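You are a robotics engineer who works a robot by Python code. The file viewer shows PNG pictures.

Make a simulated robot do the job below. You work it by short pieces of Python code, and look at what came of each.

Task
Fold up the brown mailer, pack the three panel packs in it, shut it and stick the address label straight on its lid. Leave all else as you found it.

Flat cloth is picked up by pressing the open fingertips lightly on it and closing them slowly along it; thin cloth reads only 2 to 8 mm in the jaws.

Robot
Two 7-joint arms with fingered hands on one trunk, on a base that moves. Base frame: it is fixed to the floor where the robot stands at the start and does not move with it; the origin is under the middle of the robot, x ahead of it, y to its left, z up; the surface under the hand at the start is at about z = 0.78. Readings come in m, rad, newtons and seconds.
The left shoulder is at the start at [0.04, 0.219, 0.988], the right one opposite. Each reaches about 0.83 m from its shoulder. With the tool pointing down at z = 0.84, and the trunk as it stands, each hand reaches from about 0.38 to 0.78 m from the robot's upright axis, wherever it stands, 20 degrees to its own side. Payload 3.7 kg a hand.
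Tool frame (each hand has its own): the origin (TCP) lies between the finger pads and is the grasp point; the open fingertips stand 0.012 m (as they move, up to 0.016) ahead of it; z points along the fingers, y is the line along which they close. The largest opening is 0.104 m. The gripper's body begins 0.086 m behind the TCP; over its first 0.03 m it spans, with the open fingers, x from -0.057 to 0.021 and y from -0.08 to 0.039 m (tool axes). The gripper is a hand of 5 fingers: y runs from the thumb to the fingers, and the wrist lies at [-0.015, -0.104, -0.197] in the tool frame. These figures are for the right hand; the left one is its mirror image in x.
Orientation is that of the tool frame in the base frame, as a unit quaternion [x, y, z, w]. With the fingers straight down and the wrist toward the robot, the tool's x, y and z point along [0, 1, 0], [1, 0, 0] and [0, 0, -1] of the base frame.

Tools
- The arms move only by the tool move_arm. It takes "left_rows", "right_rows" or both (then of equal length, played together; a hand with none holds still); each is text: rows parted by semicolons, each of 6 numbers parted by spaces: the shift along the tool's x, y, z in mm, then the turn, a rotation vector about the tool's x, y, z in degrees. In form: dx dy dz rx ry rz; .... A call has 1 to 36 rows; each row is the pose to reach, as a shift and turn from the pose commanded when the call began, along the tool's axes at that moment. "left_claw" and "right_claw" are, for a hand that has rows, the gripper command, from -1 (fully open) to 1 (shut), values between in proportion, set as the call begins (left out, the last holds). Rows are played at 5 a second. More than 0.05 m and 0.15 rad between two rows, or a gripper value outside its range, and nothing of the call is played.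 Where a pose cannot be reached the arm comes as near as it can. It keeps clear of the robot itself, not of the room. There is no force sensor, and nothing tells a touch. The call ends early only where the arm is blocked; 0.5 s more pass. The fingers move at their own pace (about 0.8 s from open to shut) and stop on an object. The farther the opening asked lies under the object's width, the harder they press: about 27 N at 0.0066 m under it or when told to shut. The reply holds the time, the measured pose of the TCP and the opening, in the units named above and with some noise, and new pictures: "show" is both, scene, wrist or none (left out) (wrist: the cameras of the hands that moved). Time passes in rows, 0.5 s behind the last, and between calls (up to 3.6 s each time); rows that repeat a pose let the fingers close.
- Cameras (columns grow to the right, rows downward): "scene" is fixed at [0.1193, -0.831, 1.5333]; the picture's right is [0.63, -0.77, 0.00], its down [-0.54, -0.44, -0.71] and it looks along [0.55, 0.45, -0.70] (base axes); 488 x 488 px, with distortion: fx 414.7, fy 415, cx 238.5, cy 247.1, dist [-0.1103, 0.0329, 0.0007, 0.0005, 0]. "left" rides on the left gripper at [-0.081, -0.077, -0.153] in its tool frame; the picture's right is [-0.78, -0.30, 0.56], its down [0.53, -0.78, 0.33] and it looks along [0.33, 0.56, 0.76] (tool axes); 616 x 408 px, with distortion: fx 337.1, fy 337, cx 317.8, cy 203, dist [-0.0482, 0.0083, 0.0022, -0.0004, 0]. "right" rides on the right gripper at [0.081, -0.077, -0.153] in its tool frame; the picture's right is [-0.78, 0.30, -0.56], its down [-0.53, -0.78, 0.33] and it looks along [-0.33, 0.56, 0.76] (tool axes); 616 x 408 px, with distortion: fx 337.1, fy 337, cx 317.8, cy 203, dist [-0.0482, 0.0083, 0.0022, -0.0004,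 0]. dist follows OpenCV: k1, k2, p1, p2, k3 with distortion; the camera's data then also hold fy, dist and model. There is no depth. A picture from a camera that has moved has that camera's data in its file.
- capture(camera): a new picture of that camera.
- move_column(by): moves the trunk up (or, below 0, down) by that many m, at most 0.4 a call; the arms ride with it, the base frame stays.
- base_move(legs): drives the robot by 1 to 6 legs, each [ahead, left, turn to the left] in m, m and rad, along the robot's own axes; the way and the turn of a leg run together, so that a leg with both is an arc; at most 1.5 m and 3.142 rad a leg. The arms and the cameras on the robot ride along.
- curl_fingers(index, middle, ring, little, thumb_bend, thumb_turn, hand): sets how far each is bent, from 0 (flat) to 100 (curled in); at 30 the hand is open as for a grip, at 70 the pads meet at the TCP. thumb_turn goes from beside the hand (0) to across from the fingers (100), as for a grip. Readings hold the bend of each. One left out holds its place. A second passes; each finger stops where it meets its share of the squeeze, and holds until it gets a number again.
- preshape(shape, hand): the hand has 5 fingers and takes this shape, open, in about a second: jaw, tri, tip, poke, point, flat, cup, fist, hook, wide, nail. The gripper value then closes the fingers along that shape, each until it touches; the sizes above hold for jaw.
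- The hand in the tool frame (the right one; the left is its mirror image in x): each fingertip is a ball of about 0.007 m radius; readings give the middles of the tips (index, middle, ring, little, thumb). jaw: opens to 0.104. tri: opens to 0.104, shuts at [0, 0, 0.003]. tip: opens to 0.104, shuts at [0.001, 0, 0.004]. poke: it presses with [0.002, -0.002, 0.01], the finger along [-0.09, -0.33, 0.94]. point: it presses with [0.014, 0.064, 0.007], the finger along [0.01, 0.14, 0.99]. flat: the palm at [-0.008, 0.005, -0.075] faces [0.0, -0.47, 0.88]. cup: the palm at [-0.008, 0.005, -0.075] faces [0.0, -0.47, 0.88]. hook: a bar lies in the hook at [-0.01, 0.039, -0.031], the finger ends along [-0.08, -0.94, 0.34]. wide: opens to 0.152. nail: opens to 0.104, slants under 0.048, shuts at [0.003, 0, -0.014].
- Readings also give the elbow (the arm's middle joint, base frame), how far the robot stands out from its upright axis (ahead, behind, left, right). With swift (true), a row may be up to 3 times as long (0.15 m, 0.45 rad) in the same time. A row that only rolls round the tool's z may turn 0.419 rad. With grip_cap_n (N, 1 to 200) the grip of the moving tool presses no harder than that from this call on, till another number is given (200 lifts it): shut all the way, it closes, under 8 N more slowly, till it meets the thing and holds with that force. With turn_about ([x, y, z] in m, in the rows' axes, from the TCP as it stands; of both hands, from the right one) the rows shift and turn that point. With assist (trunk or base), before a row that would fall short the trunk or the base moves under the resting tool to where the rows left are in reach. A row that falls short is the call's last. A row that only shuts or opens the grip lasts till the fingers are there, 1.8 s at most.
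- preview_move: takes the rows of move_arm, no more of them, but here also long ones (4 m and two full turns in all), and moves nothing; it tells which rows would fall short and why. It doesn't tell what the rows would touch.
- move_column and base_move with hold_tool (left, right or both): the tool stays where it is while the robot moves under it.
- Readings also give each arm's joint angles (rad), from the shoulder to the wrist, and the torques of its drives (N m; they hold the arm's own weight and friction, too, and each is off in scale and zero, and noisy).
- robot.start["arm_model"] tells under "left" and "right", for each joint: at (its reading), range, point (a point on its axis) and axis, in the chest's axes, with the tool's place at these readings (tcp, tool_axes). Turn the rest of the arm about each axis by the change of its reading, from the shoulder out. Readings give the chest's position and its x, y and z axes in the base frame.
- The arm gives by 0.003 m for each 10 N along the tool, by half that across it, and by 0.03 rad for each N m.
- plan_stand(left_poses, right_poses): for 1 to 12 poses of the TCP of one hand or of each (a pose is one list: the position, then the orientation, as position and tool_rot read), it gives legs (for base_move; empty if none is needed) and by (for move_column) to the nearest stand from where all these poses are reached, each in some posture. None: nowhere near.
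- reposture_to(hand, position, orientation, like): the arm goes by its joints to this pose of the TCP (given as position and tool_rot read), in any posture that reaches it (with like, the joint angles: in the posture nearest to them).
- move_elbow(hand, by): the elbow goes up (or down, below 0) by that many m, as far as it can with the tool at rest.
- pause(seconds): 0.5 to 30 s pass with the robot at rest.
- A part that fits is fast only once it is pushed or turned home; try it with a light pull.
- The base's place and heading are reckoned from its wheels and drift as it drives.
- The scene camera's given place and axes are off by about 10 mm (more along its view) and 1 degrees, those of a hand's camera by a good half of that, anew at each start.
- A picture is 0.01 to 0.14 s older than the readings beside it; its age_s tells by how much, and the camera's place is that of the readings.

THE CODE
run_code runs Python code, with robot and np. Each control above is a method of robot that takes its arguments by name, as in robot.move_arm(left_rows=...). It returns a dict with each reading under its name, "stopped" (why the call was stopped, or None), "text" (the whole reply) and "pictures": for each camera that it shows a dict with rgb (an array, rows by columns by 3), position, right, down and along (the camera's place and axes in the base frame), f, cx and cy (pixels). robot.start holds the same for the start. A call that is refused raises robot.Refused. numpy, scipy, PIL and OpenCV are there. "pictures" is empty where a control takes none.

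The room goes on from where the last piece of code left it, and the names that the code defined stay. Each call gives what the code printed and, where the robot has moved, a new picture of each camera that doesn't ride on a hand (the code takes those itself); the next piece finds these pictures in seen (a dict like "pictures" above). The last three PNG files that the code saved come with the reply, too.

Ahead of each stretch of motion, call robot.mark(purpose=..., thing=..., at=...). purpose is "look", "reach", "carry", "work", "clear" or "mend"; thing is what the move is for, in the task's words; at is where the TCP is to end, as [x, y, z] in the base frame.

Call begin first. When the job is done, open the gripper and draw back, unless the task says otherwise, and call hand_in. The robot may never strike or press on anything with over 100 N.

Request:
begin()

```text
The code runs in /workdir/runs/start0.
t: 0.0
left_position: [0.5901, -0.0001, 1.0512]
left_tool_rot: [0.707, 0.707, 0.0, -0.001]
left_opening: 0.1035
left_shape: jaw
left_bend: [30.0, 30.0, 30.0, 30.0, 30.0, 97.0]
left_fingertips: [[-0.0066, 0.0593, 0.0029], [0.0108, 0.0597, 0.0042], [0.0292, 0.0602, -0.0005], [0.0429, 0.0574, -0.0194], [0.0002, -0.059, 0.002]]
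left_joint angles: [1.751, -0.035, -0.808, 1.005, 0.726, -1.866, 0.717]
left_joint torques: [16.9, 1.92, 2.13, 2.42, -0.43, 0.4, -0.14]
left_elbow: [0.3496, 0.1957, 1.0592]
right_position: [0.386, -0.3655, 1.0812]
right_tool_rot: [0.707, 0.707, 0.0, -0.001]
right_opening: 0.1038
right_shape: jaw
right_bend: [30.0, 30.0, 30.0, 30.0, 30.0, 97.0]
right_fingertips: [[0.0059, 0.0583, 0.0024], [-0.0114, 0.0594, 0.004], [-0.028, 0.059, 0.0007], [-0.0431, 0.0568, -0.0186], [-0.0002, -0.059, 0.0027]]
right_joint angles: [0.141, 2.119, 0.449, 1.805, 2.011, -1.354, 0.442]
right_joint torques: [5.41, 9.2, 4.81, -3.85, -0.28, 0.76, 0.05]
right_elbow: [0.0334, -0.4874, 1.1611]
trunk travel left (down, up): [-0.225, 0.246]
robot x, y, heading: [0.0022, 0.0005, 0.004]
stands out: [0.666, 0.428, 0.28, 0.565]
chest position: [0.0019, -0.0017, 0.987]
chest axes: [[1.0, 0.0, -0.001], [0.0, 1.0, 0.0019], [0.001, -0.0019, 1.0]]
at 0 s; pictures: scene
```

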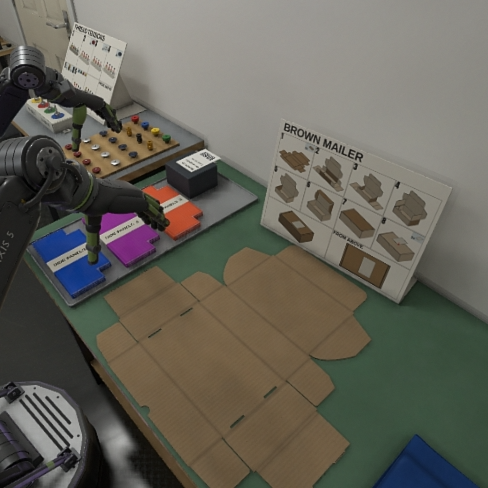

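```python
from PIL import Image
import cv2, json
print(robot.start.keys())
print(robot.start['arm_model'])
P={}
for c in ['scene','left','right']:
    r=robot.capture(camera=c)
    p=r['pictures'][c]; P[c]=p
    print(c,{k:v for k,v in p.items() if k!='rgb'})
    Image.fromarray(p['rgb']).resize((p['rgb'].shape[1]*3 if c=='scene' else p['rgb'].shape[1]*2,p['rgb'].shape[0]*3 if c=='scene' else p['rgb'].shape[0]*2),Image.LANCZOS).save(f'{c}.png')
```

```text
dict_keys(['stopped', 'text', 't', 'left_position', 'left_tool_rot', 'left_opening', 'left_shape', 'left_bend', 'left_fingertips', 'left_joint angles', 'left_joint torques', 'left_elbow', 'right_position', 'right_tool_rot', 'right_opening', 'right_shape', 'right_bend', 'right_fingertips', 'right_joint angles', 'right_joint torques', 'right_elbow', 'trunk travel left (down, up)', 'robot x, y, heading', 'stands out', 'chest position', 'chest axes', 'pictures', 'arm_model'])
{'left': {'at': [1.75091, -0.03491, -0.80809, 1.00548, 0.72641, -1.86523, 0.71768], 'range': [[-1.15192, 2.96706], [-0.40143, 2.56563], [-2.56563, 2.56563], [0.03491, 2.51327], [-2.86234, 2.86234], [-2.00713, 2.00713], [-3.00197, 3.00197]], 'point': [[0.039, 0.1525, 0.0003], [0.039, 0.221, 0.0002], [0.1325, 0.2177, 0.0173], [0.3478, 0.1956, 0.0709], [0.4035, 0.144, 0.1292], [0.4833, 0.019, 0.2622], [0.5164, 0.0189, 0.2183]], 'axis': [[0.0, -1.0, 0.0019], [-0.1801, 0.0019, 0.9836], [-0.983, 0.0346, -0.1801], [0.1065, -0.6919, -0.7141], [-0.4005, 0.6275, -0.6677], [-0.5248, -0.7544, -0.3942], [-0.6026, 0.0022, 0.798]], 'slides': [False, False, False, False, False, False, False], 'tcp': [0.5879, 0.0035, 0.0651], 'tool_axes': [[0.0, 1.0, -0.0028], [1.0, 0.0, 0.001], [0.001, -0.0028, -1.0]]}, 'right': {'at': [0.14067, 2.11796, 0.4482, 1.80554, 2.01097, -1.35438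, 0.44192], 'range': [[-1.15192, 2.96706], [-0.40143, 2.56563], [-2.56563, 2.56563], [0.03491, 2.51327], [-2.86234, 2.86234], [-2.00713, 2.00713], [-3.00197, 3.00197]], 'point': [[0.039, -0.1487, 0.0009], [0.039, -0.2172, 0.001], [0.032, -0.2984, 0.0502], [0.0325, -0.4833, 0.1748], [0.1131, -0.4596, 0.2208], [0.2792, -0.3763, 0.2924], [0.3123, -0.3764, 0.2485]], 'axis': [[0.0, -1.0, 0.0019], [-0.99, -0.0003, -0.1412], [-0.0735, -0.853, 0.5167], [-0.5376, 0.4703, 0.6999], [0.834, 0.4186, 0.3594], [0.3412, -0.9033, 0.2603], [0.6026, -0.0024, -0.7981]], 'slides': [False, False, False, False, False, False, False], 'tcp': [0.3838, -0.3618, 0.0952], 'tool_axes': [[0.0001, 1.0, -0.0029], [1.0, -0.0001, 0.0009], [0.0009, -0.0029, -1.0]]}}
scene {'position': array([ 0.1193, -0.831 ,  1.5333]), 'right': array([ 0.6347, -0.7728,  0.    ]), 'down': array([-0.5414, -0.4447, -0.7135]), 'along': array([ 0.5514,  0.4529, -0.7006]), 'f': 414.7, 'cx': 238.5, 'cy': 247.1, 'fy': 415.0, 'dist': array([-0.1103,  0.0329,  0.0007,  0.0005,  0.    ]), 'model': 'radial', 'age_s': 0.032}
left {'position': array([ 0.5135, -0.0823,  1.2032]), 'right': array([-0.2954, -0.7759, -0.5573]), 'down': array([-0.7772,  0.5345, -0.3321]), 'along': array([ 0.5556,  0.335 , -0.761 ]), 'f': 337.1, 'cx': 317.8, 'cy': 203.0, 'fy': 337.0, 'dist': array([-0.0482,  0.0083,  0.0022, -0.0004,  0.    ]), 'model': 'radial', 'age_s': 0.033}
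right {'position': array([ 0.3091, -0.2848,  1.2335]), 'right': array([ 0.297 , -0.7764,  0.556 ]), 'down': array([-0.7769, -0.535 , -0.3321]), 'along': array([ 0.5552, -0.3333, -0.762 ]), 'f': 337.1, 'cx': 317.8, 'cy': 203.0, 'fy': 337.0, 'dist': array([-0.0482,  0.0083,  0.0022, -0.0004,  0.    ]), 'model': 'radial', 'age_s': 0.036}
at 0 s; pictures: scene.png, left.png, right.png
```

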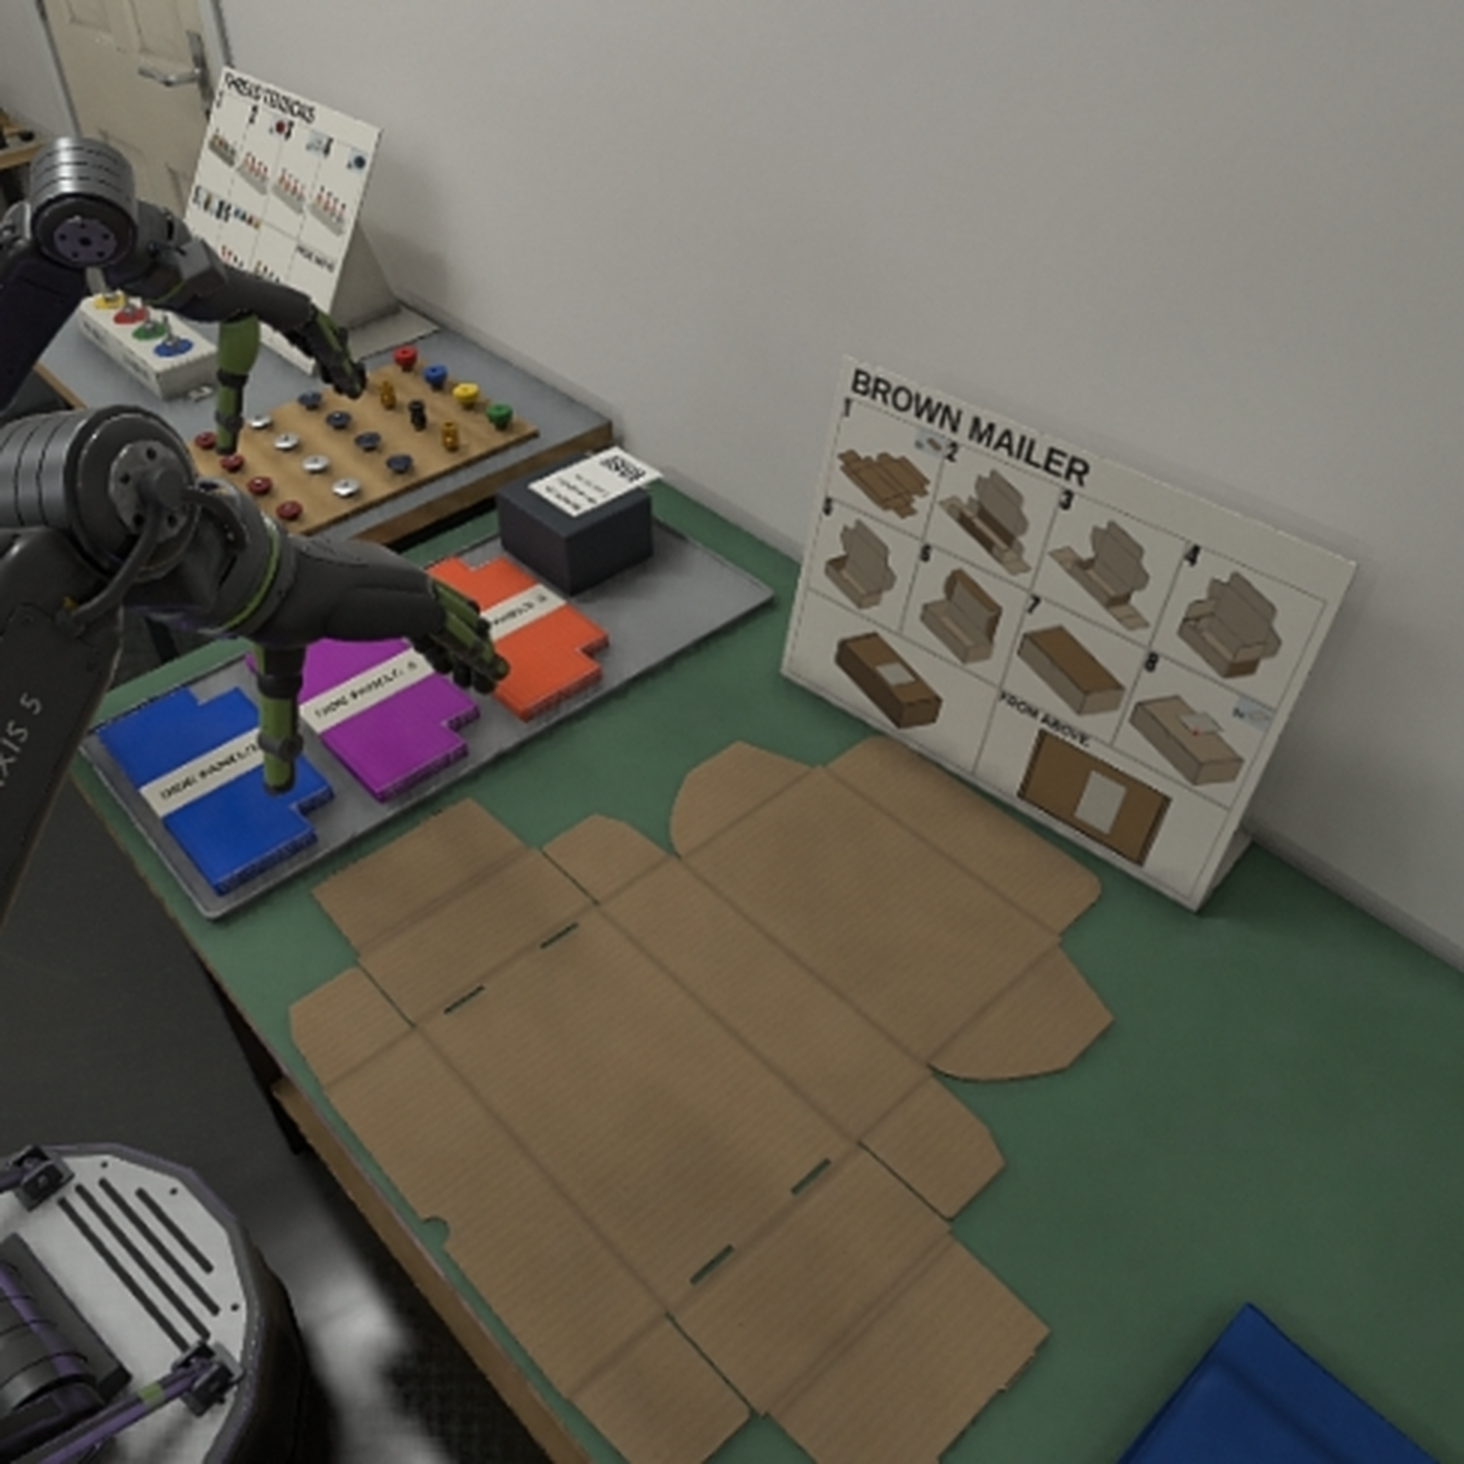

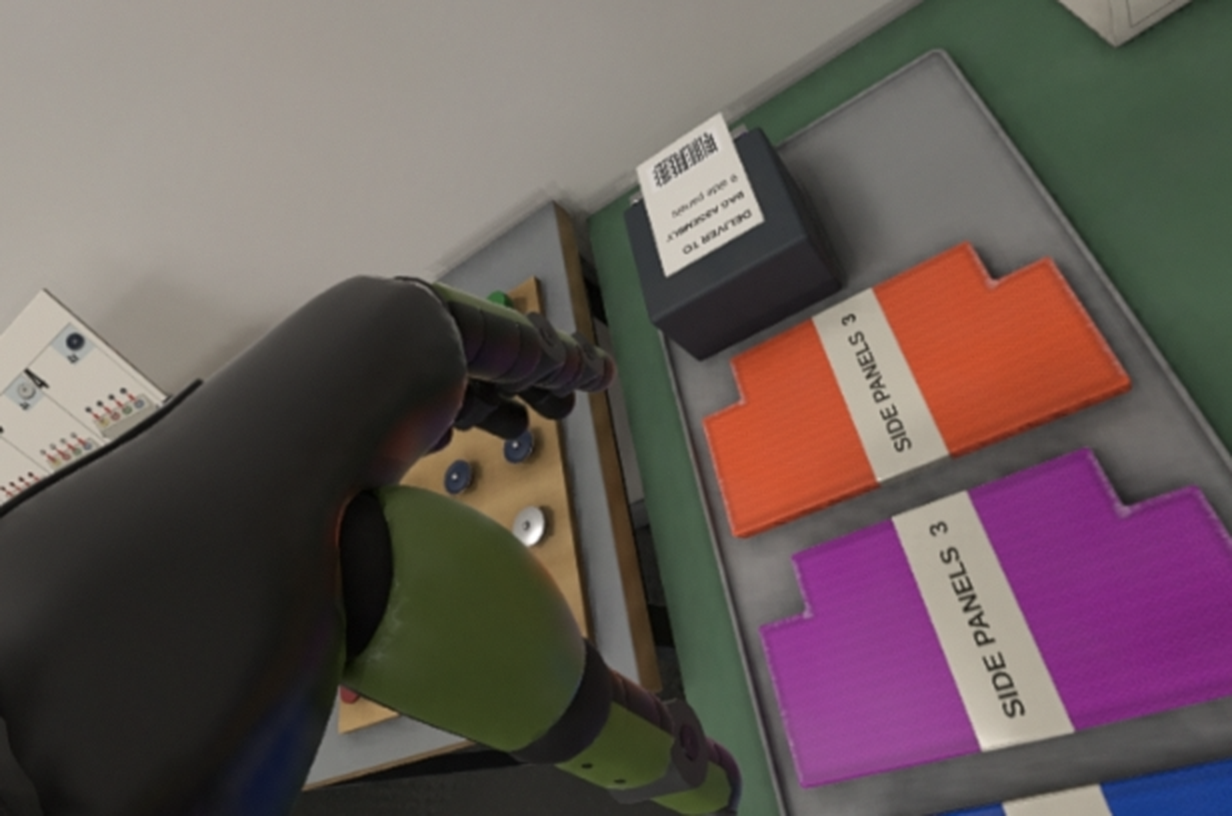

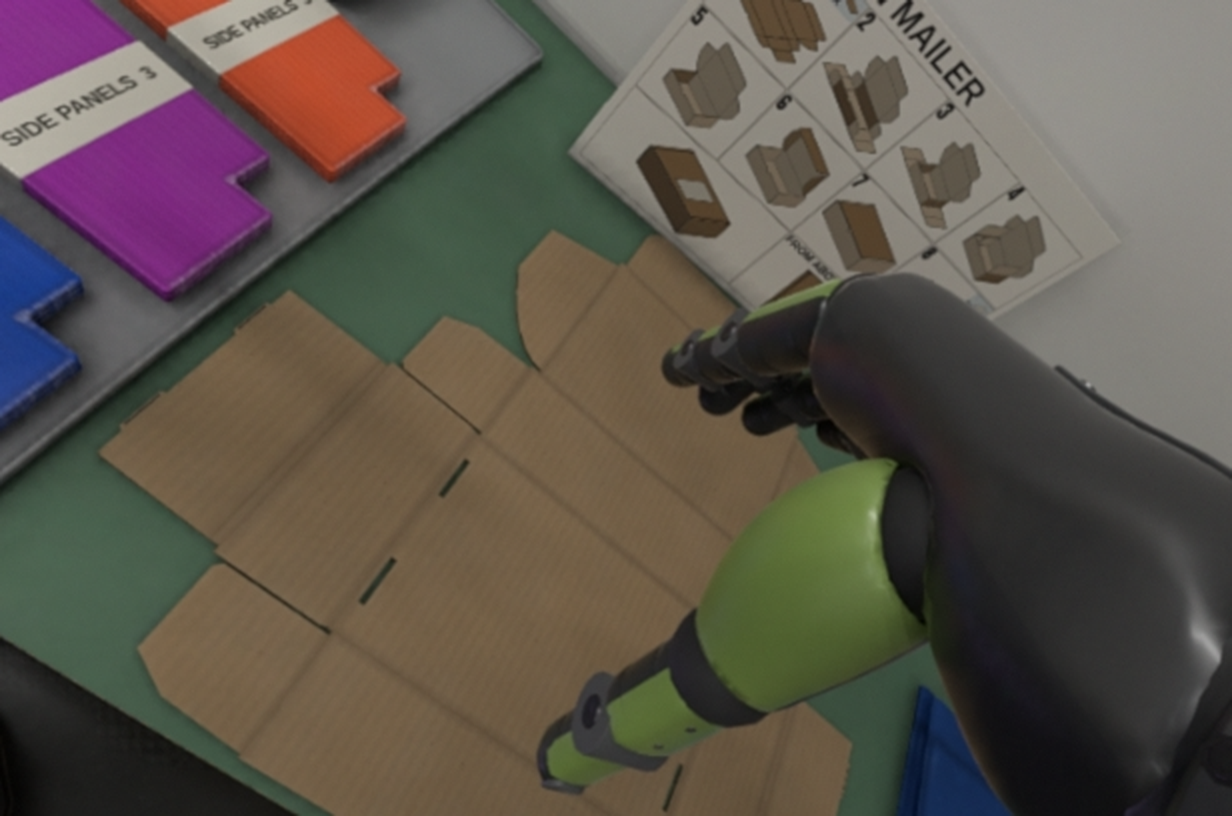

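```python
from scipy.spatial.transform import Rotation as Rot
def cap(c,n=1):
    acc=None
    for i in range(n):
        p=robot.capture(camera=c)['pictures'][c]
        a=p['rgb'].astype(float)
        acc=a if acc is None else acc+a
    p=dict(p); p['rgb']=np.clip(acc/n,0,255).astype(np.uint8); p['f32']=(acc/n).astype(np.float32)
    return p
def Kmat(p): return np.array([[p['f'],0,p['cx']],[0,p['fy'],p['cy']],[0,0,1.]])
def Rc(p): return np.array([p['right'],p['down'],p['along']])
def proj(p,X):
    X=np.atleast_2d(np.array(X,float))
    c=(X-p['position'])@Rc(p).T
    x=c[:,0]/c[:,2]; y=c[:,1]/c[:,2]
    k1,k2,p1,p2,k3=p['dist']
    r2=x*x+y*y; d=1+k1*r2+k2*r2*r2+k3*r2**3
    xd=x*d+2*p1*x*y+p2*(r2+2*x*x); yd=y*d+p1*(r2+2*y*y)+2*p2*x*y
    return np.stack([p['f']*xd+p['cx'],p['fy']*yd+p['cy']],1)
def ray(p,uv):
    u=cv2.undistortPointsIter(np.array(uv,float).reshape(-1,1,2),Kmat(p),np.array(p['dist'],float),None,None,(3,50,1e-9)).reshape(-1,2)
    d=np.c_[u,np.ones(len(u))]@Rc(p)
    return d/np.linalg.norm(d,axis=1,keepdims=True)
def hit(p,uv,z):
    d=ray(p,uv); t=(z-p['position'][2])/d[:,2]
    return p['position']+d*t[:,None]
def crop(p,x0,y0,x1,y1,s,name,pts=None):
    im=Image.fromarray(p['rgb'][y0:y1,x0:x1]).resize((int((x1-x0)*s),int((y1-y0)*s)),Image.BICUBIC)
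    a=np.array(im)
    if pts is not None:
        for u,v in proj(p,pts):
            cv2.circle(a,(int((u+.5-x0)*s),int((v+.5-y0)*s)),3,(255,0,0),-1)
    Image.fromarray(a).save(name)
def ortho(p,z,xr,yr,res=0.001,grid=0.05,name=None,gain=1):
    # rows: x decreasing, cols: y decreasing
    xs=np.arange(xr[1],xr[0],-res); ys=np.arange(yr[1],yr[0],-res)
    XX,YY=np.meshgrid(xs,ys,indexing='ij')
    uv=proj(p,np.c_[XX.ravel(),YY.ravel(),np.full(XX.size,z)]).reshape(XX.shape+(2,)).astype(np.float32)
    a=cv2.remap(p['rgb'],uv[...,0],uv[...,1],cv2.INTER_CUBIC)
    a=np.clip(a.astype(float)*gain,0,255).astype(np.uint8)
    if grid:
        for x in np.arange(np.ceil(xr[0]/grid)*grid,xr[1],grid):
            r=int(round((xr[1]-x)/res)); cv2.putText(a,f'{x:.2f}',(0,r),0,0.4,(255,255,0),1)
            for y in np.arange(np.ceil(yr[0]/grid)*grid,yr[1],grid):
                c=int(round((yr[1]-y)/res)); cv2.drawMarker(a,(c,r),(0,255,255),0,5,1)
        for y in np.arange(np.ceil(yr[0]/grid)*grid,yr[1],grid):
            c=int(round((yr[1]-y)/res)); cv2.putText(a,f'{y:.2f}',(c-15,12),0,0.4,(255,255,0),1)
    if name: Image.fromarray(a).save(name)
    return a
S0=cap('scene',12); R0=cap('right',8); L0=cap('left',8)
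crop(S0,250,110,460,310,7,'a.png')
ortho(S0,0.78,(0.2,1.0),(-0.95,0.25),name='b.png',gain=1.4)
crop(R0,275,0,570,170,5,'c.png')
```

```text
at 0 s; pictures: a.png, b.png, c.png
```

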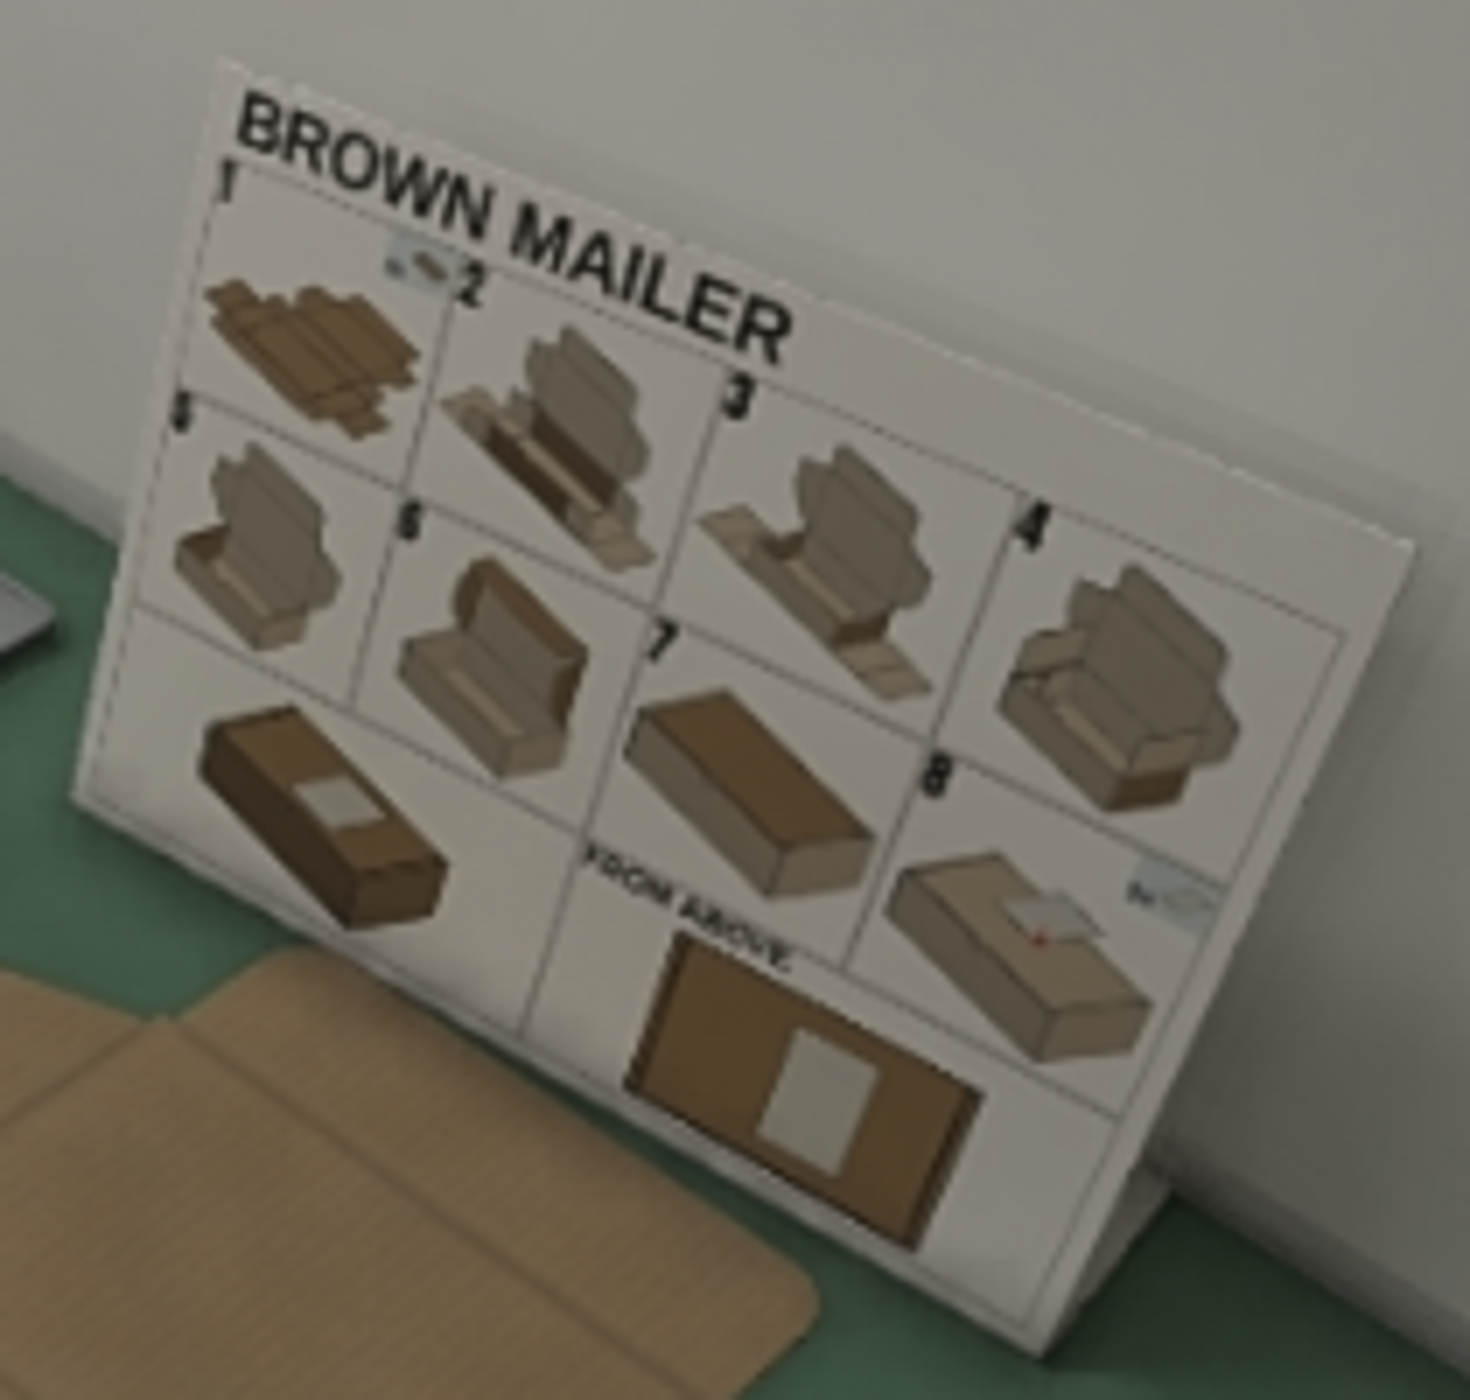

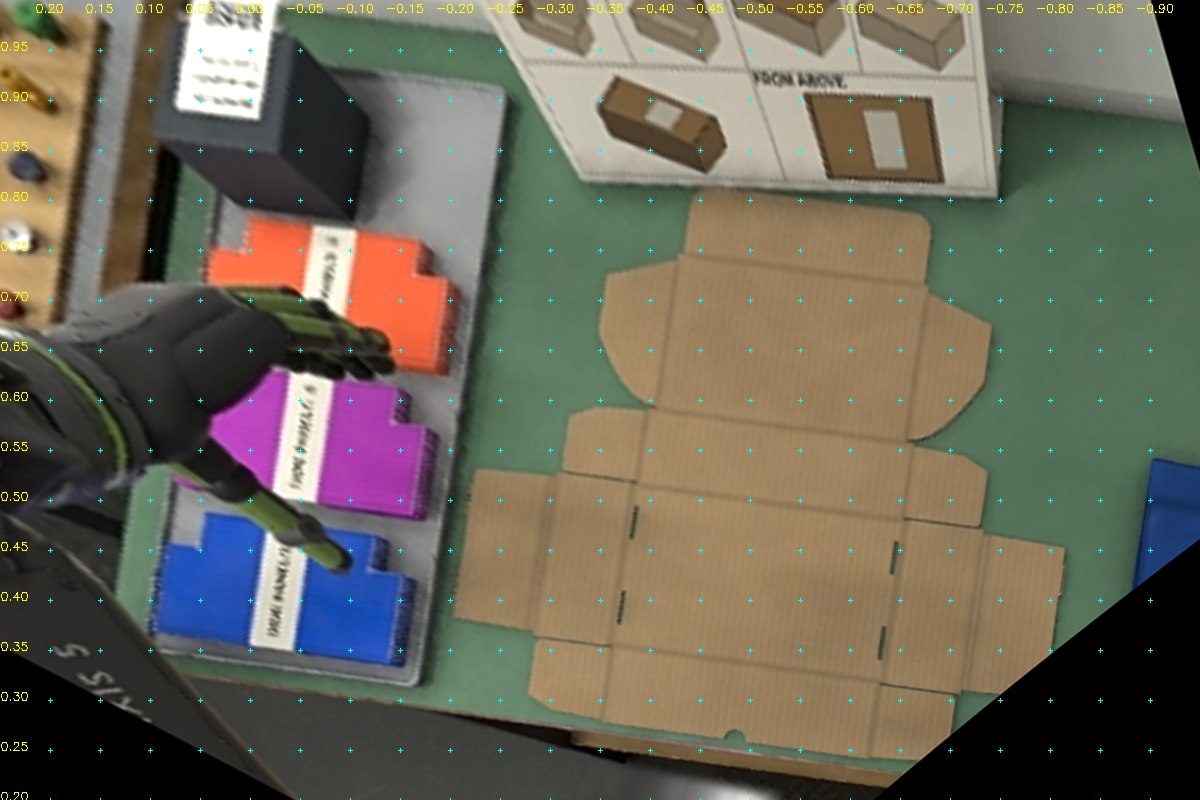

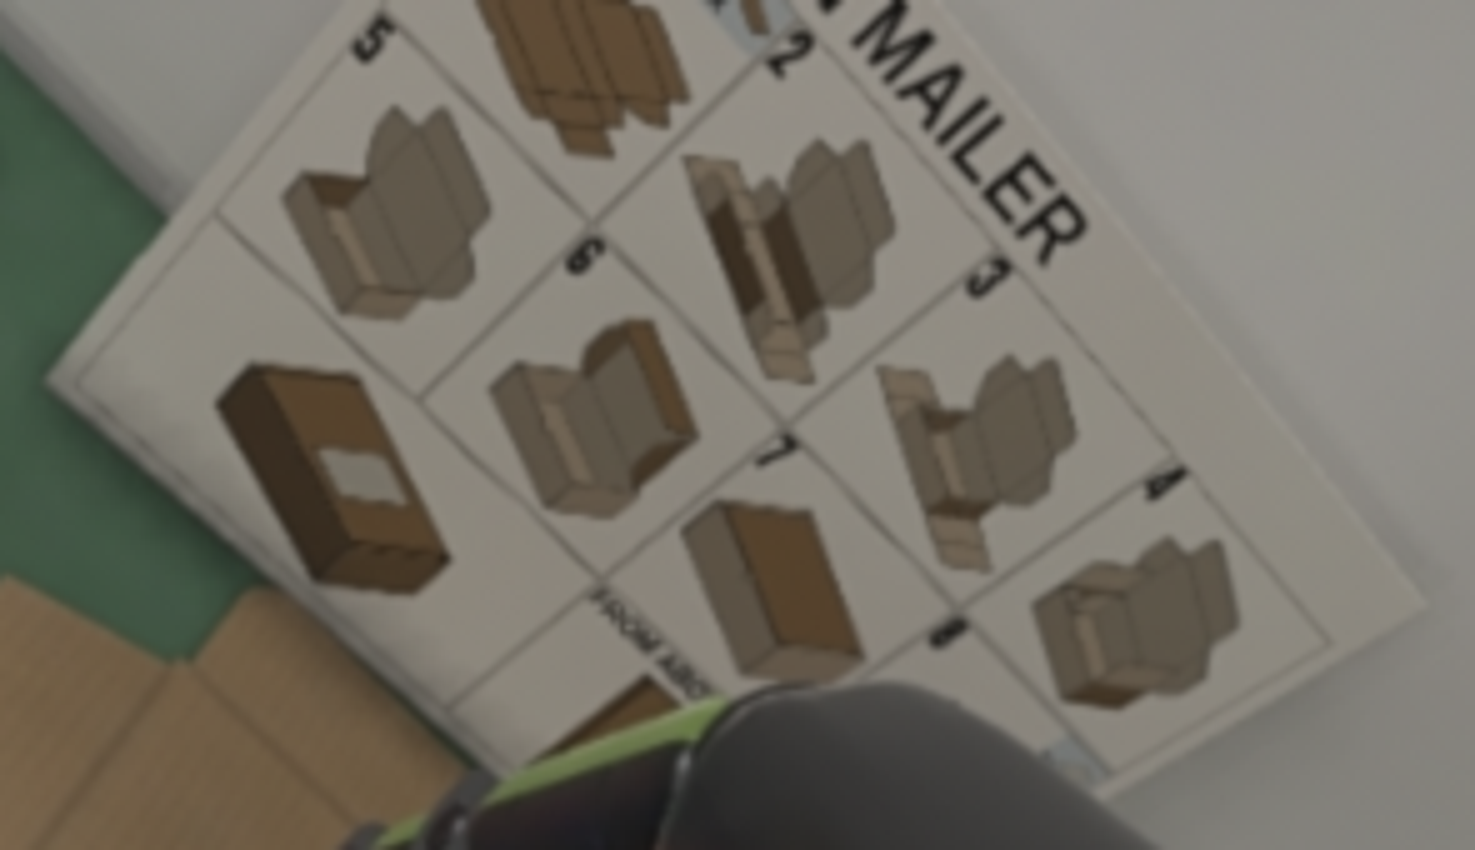

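```python
def crop(p,x0,y0,x1,y1,s,name,pts=None,gain=1.3,ticks=True,lines=None):
    im=Image.fromarray(p['rgb'][y0:y1,x0:x1]).resize((int((x1-x0)*s),int((y1-y0)*s)),Image.BICUBIC)
    a=np.clip(np.array(im)*float(gain),0,255).astype(np.uint8)
    f=lambda u,v:(int(round((u+.5-x0)*s)),int(round((v+.5-y0)*s)))
    if pts is not None:
        for u,v in proj(p,pts): cv2.circle(a,f(u,v),3,(255,0,0),-1)
    if lines is not None:
        for L in lines:
            L=np.array(L); q=np.concatenate([np.linspace(L[i],L[i+1],6) for i in range(len(L)-1)])
            dep=(q-p['position'])@p['along']
            uv=proj(p,q)
            for i in range(len(uv)-1):
                if dep[i]>0.03 and dep[i+1]>0.03 and np.abs(uv[i:i+2]).max()<1200: cv2.line(a,f(*uv[i]),f(*uv[i+1]),(0,255,255),1,cv2.LINE_AA)
    if ticks:
        st=20 if s<6 else 10
        for u in range((x0//st+1)*st,x1,st):
            c=f(u,0)[0]; cv2.line(a,(c,0),(c,6),(255,255,0)); cv2.putText(a,str(u),(c-12,18),0,0.35,(255,255,0),1)
        for v in range((y0//st+1)*st,y1,st):
            r=f(0,v)[1]; cv2.line(a,(0,r),(6,r),(255,255,0)); cv2.putText(a,str(v),(8,r+4),0,0.35,(255,255,0),1)
    if name: Image.fromarray(a).save(name)
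    return a
crop(S0,85,235,385,488,5,'a.png',gain=1.6)
crop(R0,30,100,430,408,3.6,'b.png',gain=1.6)
```

```text
at 0 s; pictures: a.png, b.png
```

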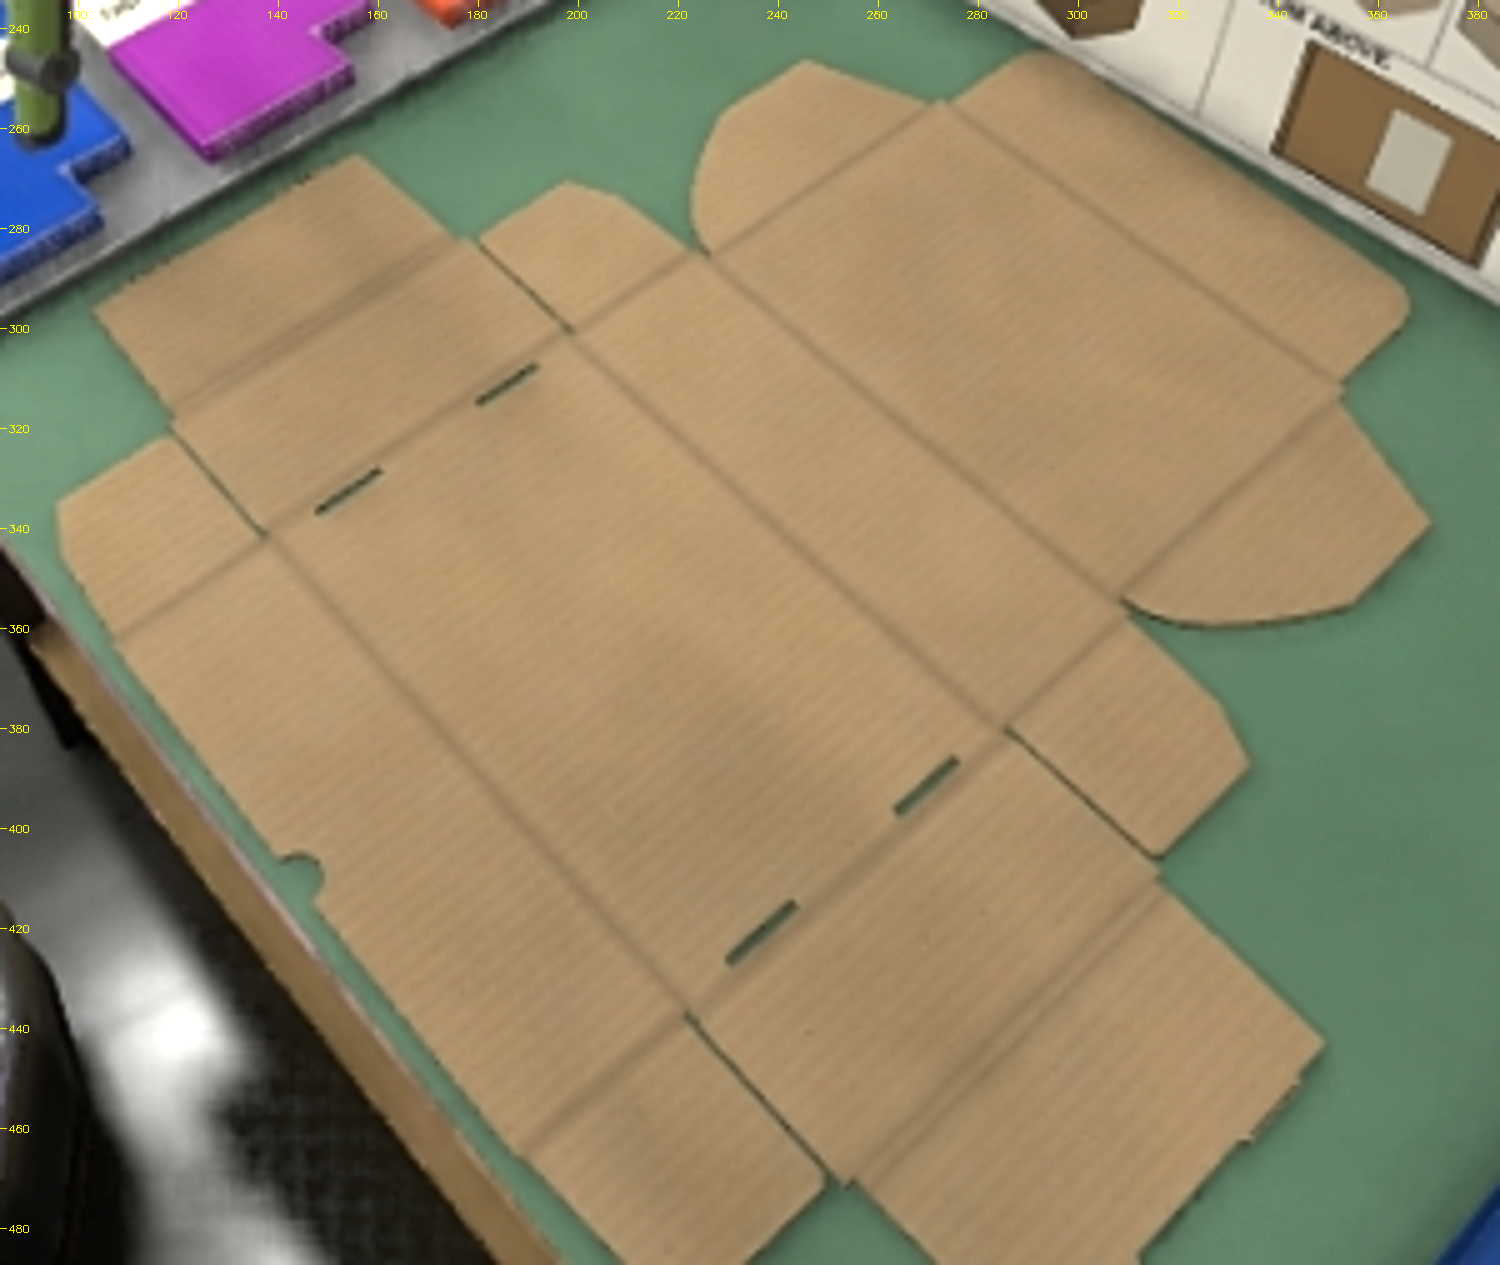

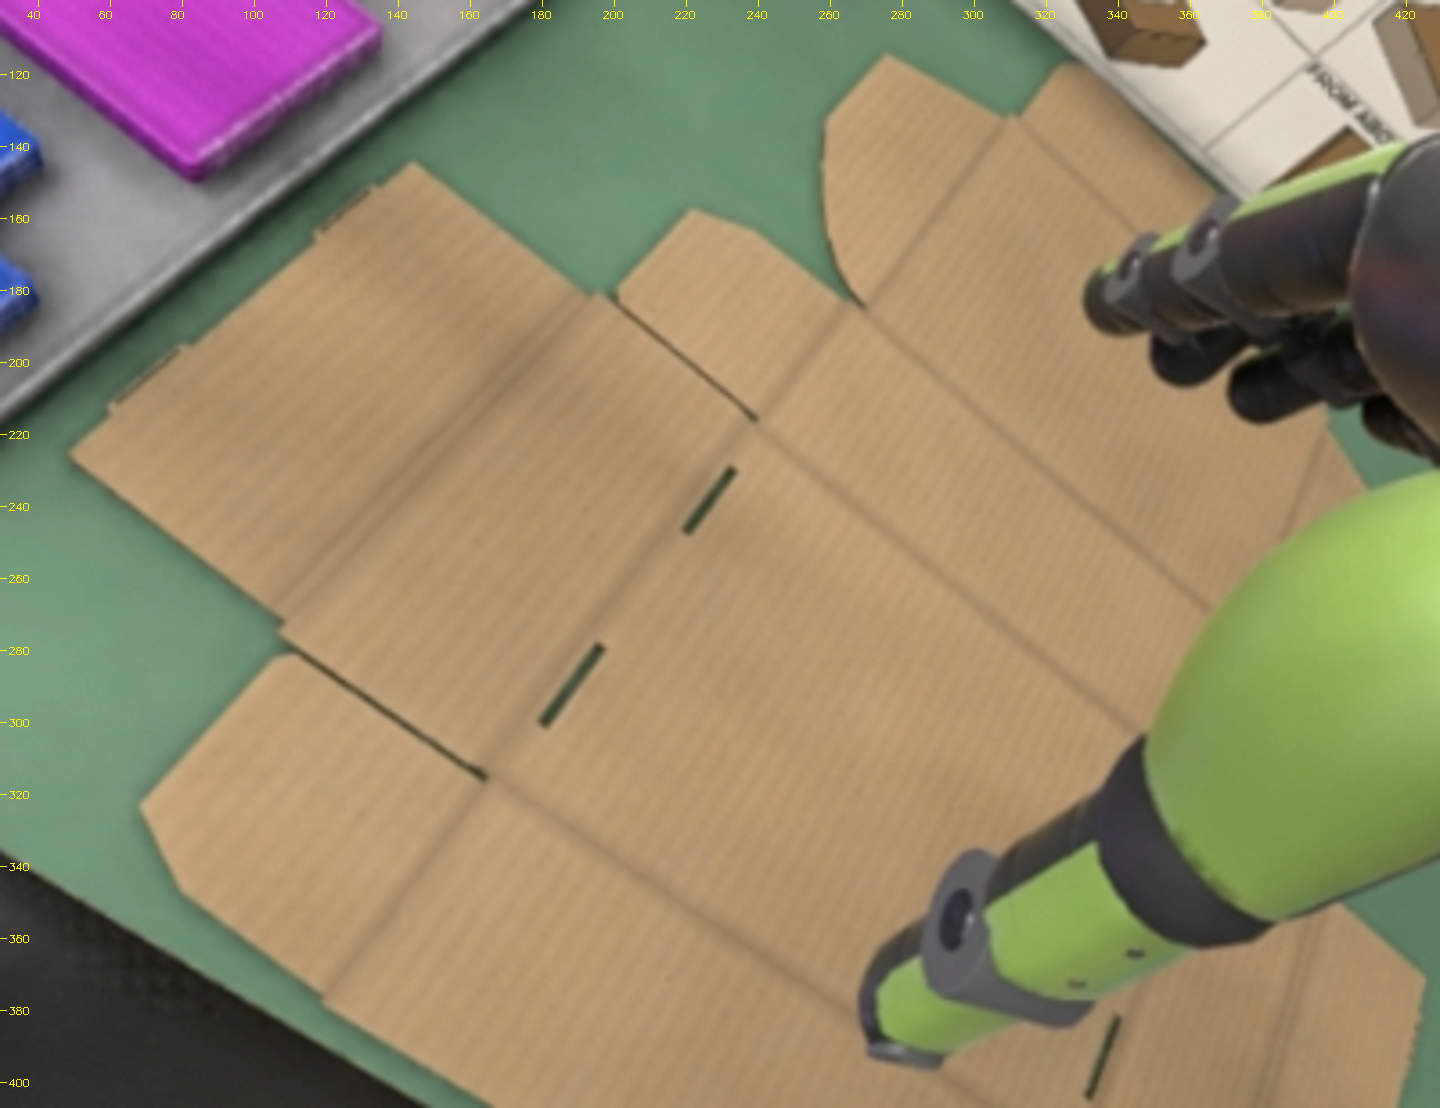

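```python
def tri(obs):
    A=np.zeros((3,3)); b=np.zeros(3)
    for p,uv in obs:
        d=ray(p,[uv])[0]; M=np.eye(3)-np.outer(d,d); A+=M; b+=M@p['position']
    X=np.linalg.solve(A,b)
    return X,[np.round(proj(p,X)[0]-uv,1) for p,uv in obs]
sc=lambda X,Y:(85+X/5-.5,235+Y/5-.5)
rc=lambda X,Y:(30+X/3.6-.5,100+Y/3.6-.5)
C={'LinF':((357,155),(413,161)),'LinN':((94,312),(69,454)),'LoutN':((170,425),(278,633)),'LoutF':((470,238),(600,293)),
'bLN':((267,540),(487,778)),'bLF':((573,332),(758,420)),'s1':((316,512),(543,724)),'s2':((381,470),(602,646)),'s3':((477,404),(686,533)),'s4':((537,366),(734,468)),
'feL1':((57,502),(139,804)),'feL2':((63,560),(182,891)),'fL':((112,642),(323,998)),'beL1':((568,181),(693,208)),'beL2':((617,195),(757,232)),
'lidhL':((710,255),(866,308)),'dL1':((806,59),(886,53)),'dL2':((722,114),(826,122)),'lidfL':((943,101),(1012,117)),'RinF':((1326,1043),(1426,977)),
'sR3':((896,812),(1088,1098)),'sR4':((958,759),(1119,1016))}
for k,(a,b) in C.items():
    X,e=tri([(S0,sc(*a)),(R0,rc(*b))]); print(k,X.round(4),e, hit(S0,[sc(*a)],0.783).round(3),hit(R0,[rc(*b)],0.783).round(3))
```

```text
LinF [ 0.5543 -0.2057  0.759 ] [array([ 2.3, -3.3]), array([-4.4,  6. ])] [[ 0.529 -0.229  0.783]] [[ 0.553 -0.209  0.783]]
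LinN [ 0.4028 -0.1782  0.7468] [array([ 2.8, -1.8]), array([-6. ,  4.8])] [[ 0.382 -0.208  0.783]] [[ 0.403 -0.187  0.783]]
LoutN [ 0.3813 -0.2648  0.7533] [array([ 2.7, -1.8]), array([-5. ,  4.7])] [[ 0.364 -0.286  0.783]] [[ 0.384 -0.268  0.783]]
LoutF [ 0.5495 -0.2926  0.7605] [array([ 2.1, -3. ]), array([-3.6,  5. ])] [[ 0.527 -0.311  0.783]] [[ 0.548 -0.292  0.783]]
bLN [ 0.3678 -0.3492  0.7578] [array([ 2.7, -2. ]), array([-4.3,  4.8])] [[ 0.353 -0.364  0.783]] [[ 0.371 -0.347  0.783]]
bLF [ 0.5366 -0.3746  0.7642] [array([ 2.1, -2.9]), array([-3.2,  4.6])] [[ 0.517 -0.388  0.783]] [[ 0.537 -0.372  0.783]]
s1 [ 0.3909 -0.3568  0.7614] [array([ 2.8, -2.2]), array([-4.2,  4.9])] [[ 0.376 -0.37   0.783]] [[ 0.394 -0.355  0.783]]
s2 [ 0.4248 -0.3622  0.7616] [array([ 2.6, -2.4]), array([-3.9,  4.7])] [[ 0.408 -0.375  0.783]] [[ 0.427 -0.36   0.783]]
s3 [ 0.4779 -0.37    0.7638] [array([ 2.4, -2.7]), array([-3.6,  4.8])] [[ 0.46  -0.382  0.783]] [[ 0.479 -0.368  0.783]]
s4 [ 0.5121 -0.3751  0.7633] [array([ 2.4, -3. ]), array([-3.5,  4.9])] [[ 0.492 -0.388  0.783]] [[ 0.513 -0.372  0.783]]
feL1 [ 0.3197 -0.2596  0.7533] [array([ 2.7, -1.4]), array([-5.6,  4.7])] [[ 0.306 -0.28   0.783]] [[ 0.325 -0.263  0.783]]
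feL2 [ 0.303  -0.2846  0.7509] [array([ 2.7, -1.3]), array([-5.2,  4.7])] [[ 0.29  -0.305  0.783]] [[ 0.309 -0.286  0.783]]
fL [ 0.2904 -0.3377  0.7573] [array([ 2.8, -1.5]), array([-4.9,  5. ])] [[ 0.279 -0.352  0.783]] [[ 0.297 -0.337  0.783]]
beL1 [ 0.6061 -0.3056  0.765 ] [array([ 1.9, -3.4]), array([-3.2,  5.2])] [[ 0.584 -0.322  0.783]] [[ 0.606 -0.305  0.783]]
beL2 [ 0.6116 -0.3341  0.7696] [array([ 1.8, -3.3]), array([-3.1,  5. ])] [[ 0.592 -0.347  0.783]] [[ 0.614 -0.333  0.783]]
lidhL [ 0.6122 -0.3942  0.7676] [array([ 1.8, -3.3]), array([-2.8,  4.6])] [[ 0.592 -0.406  0.783]] [[ 0.613 -0.391  0.783]]
dL1 [ 0.7474 -0.3441  0.7692] [array([ 1.2, -3.5]), array([-2.4,  4.8])] [[ 0.724 -0.358  0.783]] [[ 0.747 -0.342  0.783]]
dL2 [ 0.6886 -0.336   0.7677] [array([ 1.4, -3.3]), array([-2.5,  4.7])] [[ 0.666 -0.351  0.783]] [[ 0.688 -0.334  0.783]]
lidfL [ 0.7677 -0.419   0.7686] [array([ 1.1, -3.2]), array([-2.1,  4.1])] [[ 0.744 -0.431  0.783]] [[ 0.766 -0.415  0.783]]
RinF [ 0.4647 -0.8147  0.7666] [array([ 1.9, -2.7]), array([-1.5,  2.9])] [[ 0.451 -0.815  0.783]] [[ 0.465 -0.799  0.783]]
sR3 [ 0.3892 -0.6342  0.7818] [array([-14.9,  11.9]), array([ 15. , -20.1])] [[ 0.425 -0.642  0.783]] [[ 0.356 -0.616  0.783]]
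sR4 [ 0.4227 -0.6407  0.7798] [array([-13.8,  12. ]), array([ 14. , -18.5])] [[ 0.458 -0.647  0.783]] [[ 0.389 -0.621  0.783]]
at 0 s; pictures: none, as the robot has not moved
```

```python
st=robot.start
def TR(r,h): return np.array(r[h+'_position']),Rot.from_quat(r[h+'_tool_rot']).as_matrix()
def tips(r,h):
    p,R=TR(r,h); return p+np.array(r[h+'_fingertips'])@R.T
allt=np.r_[tips(st,'left'),tips(st,'right')]
crop(S0,0,40,190,280,6,'a.png',pts=allt,gain=2.2)
a=crop(R0,250,120,480,408,4,None,pts=tips(st,'right'),gain=2.2)
b=crop(L0,170,120,400,408,4,None,pts=tips(st,'left'),gain=2.2)
Image.fromarray(np.hstack([b,a])).save('b.png')
print(hit(S0,[(0,385),(30,382),(70,400),(90,430),(85,470)],0.3).round(3))
print(st['text'][:300])
```

```text
[[ 0.094  0.162  0.3  ]
 [ 0.168  0.095  0.3  ]
 [ 0.22  -0.059  0.3  ]
 [ 0.202 -0.186  0.3  ]
 [ 0.121 -0.268  0.3  ]]
t: 0.0
left_position: [0.5901, -0.0001, 1.0512]
left_tool_rot: [0.707, 0.707, 0.0, -0.001]
left_opening: 0.1035
left_shape: jaw
left_bend: [30.0, 30.0, 30.0, 30.0, 30.0, 97.0]
left_fingertips: [[-0.0066, 0.0593, 0.0029], [0.0108, 0.0597, 0.0042], [0.0292, 0.0602, -0.0005], [0.0429, 0.0574, -0.0194],
at 0 s; pictures: a.png, b.png
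```

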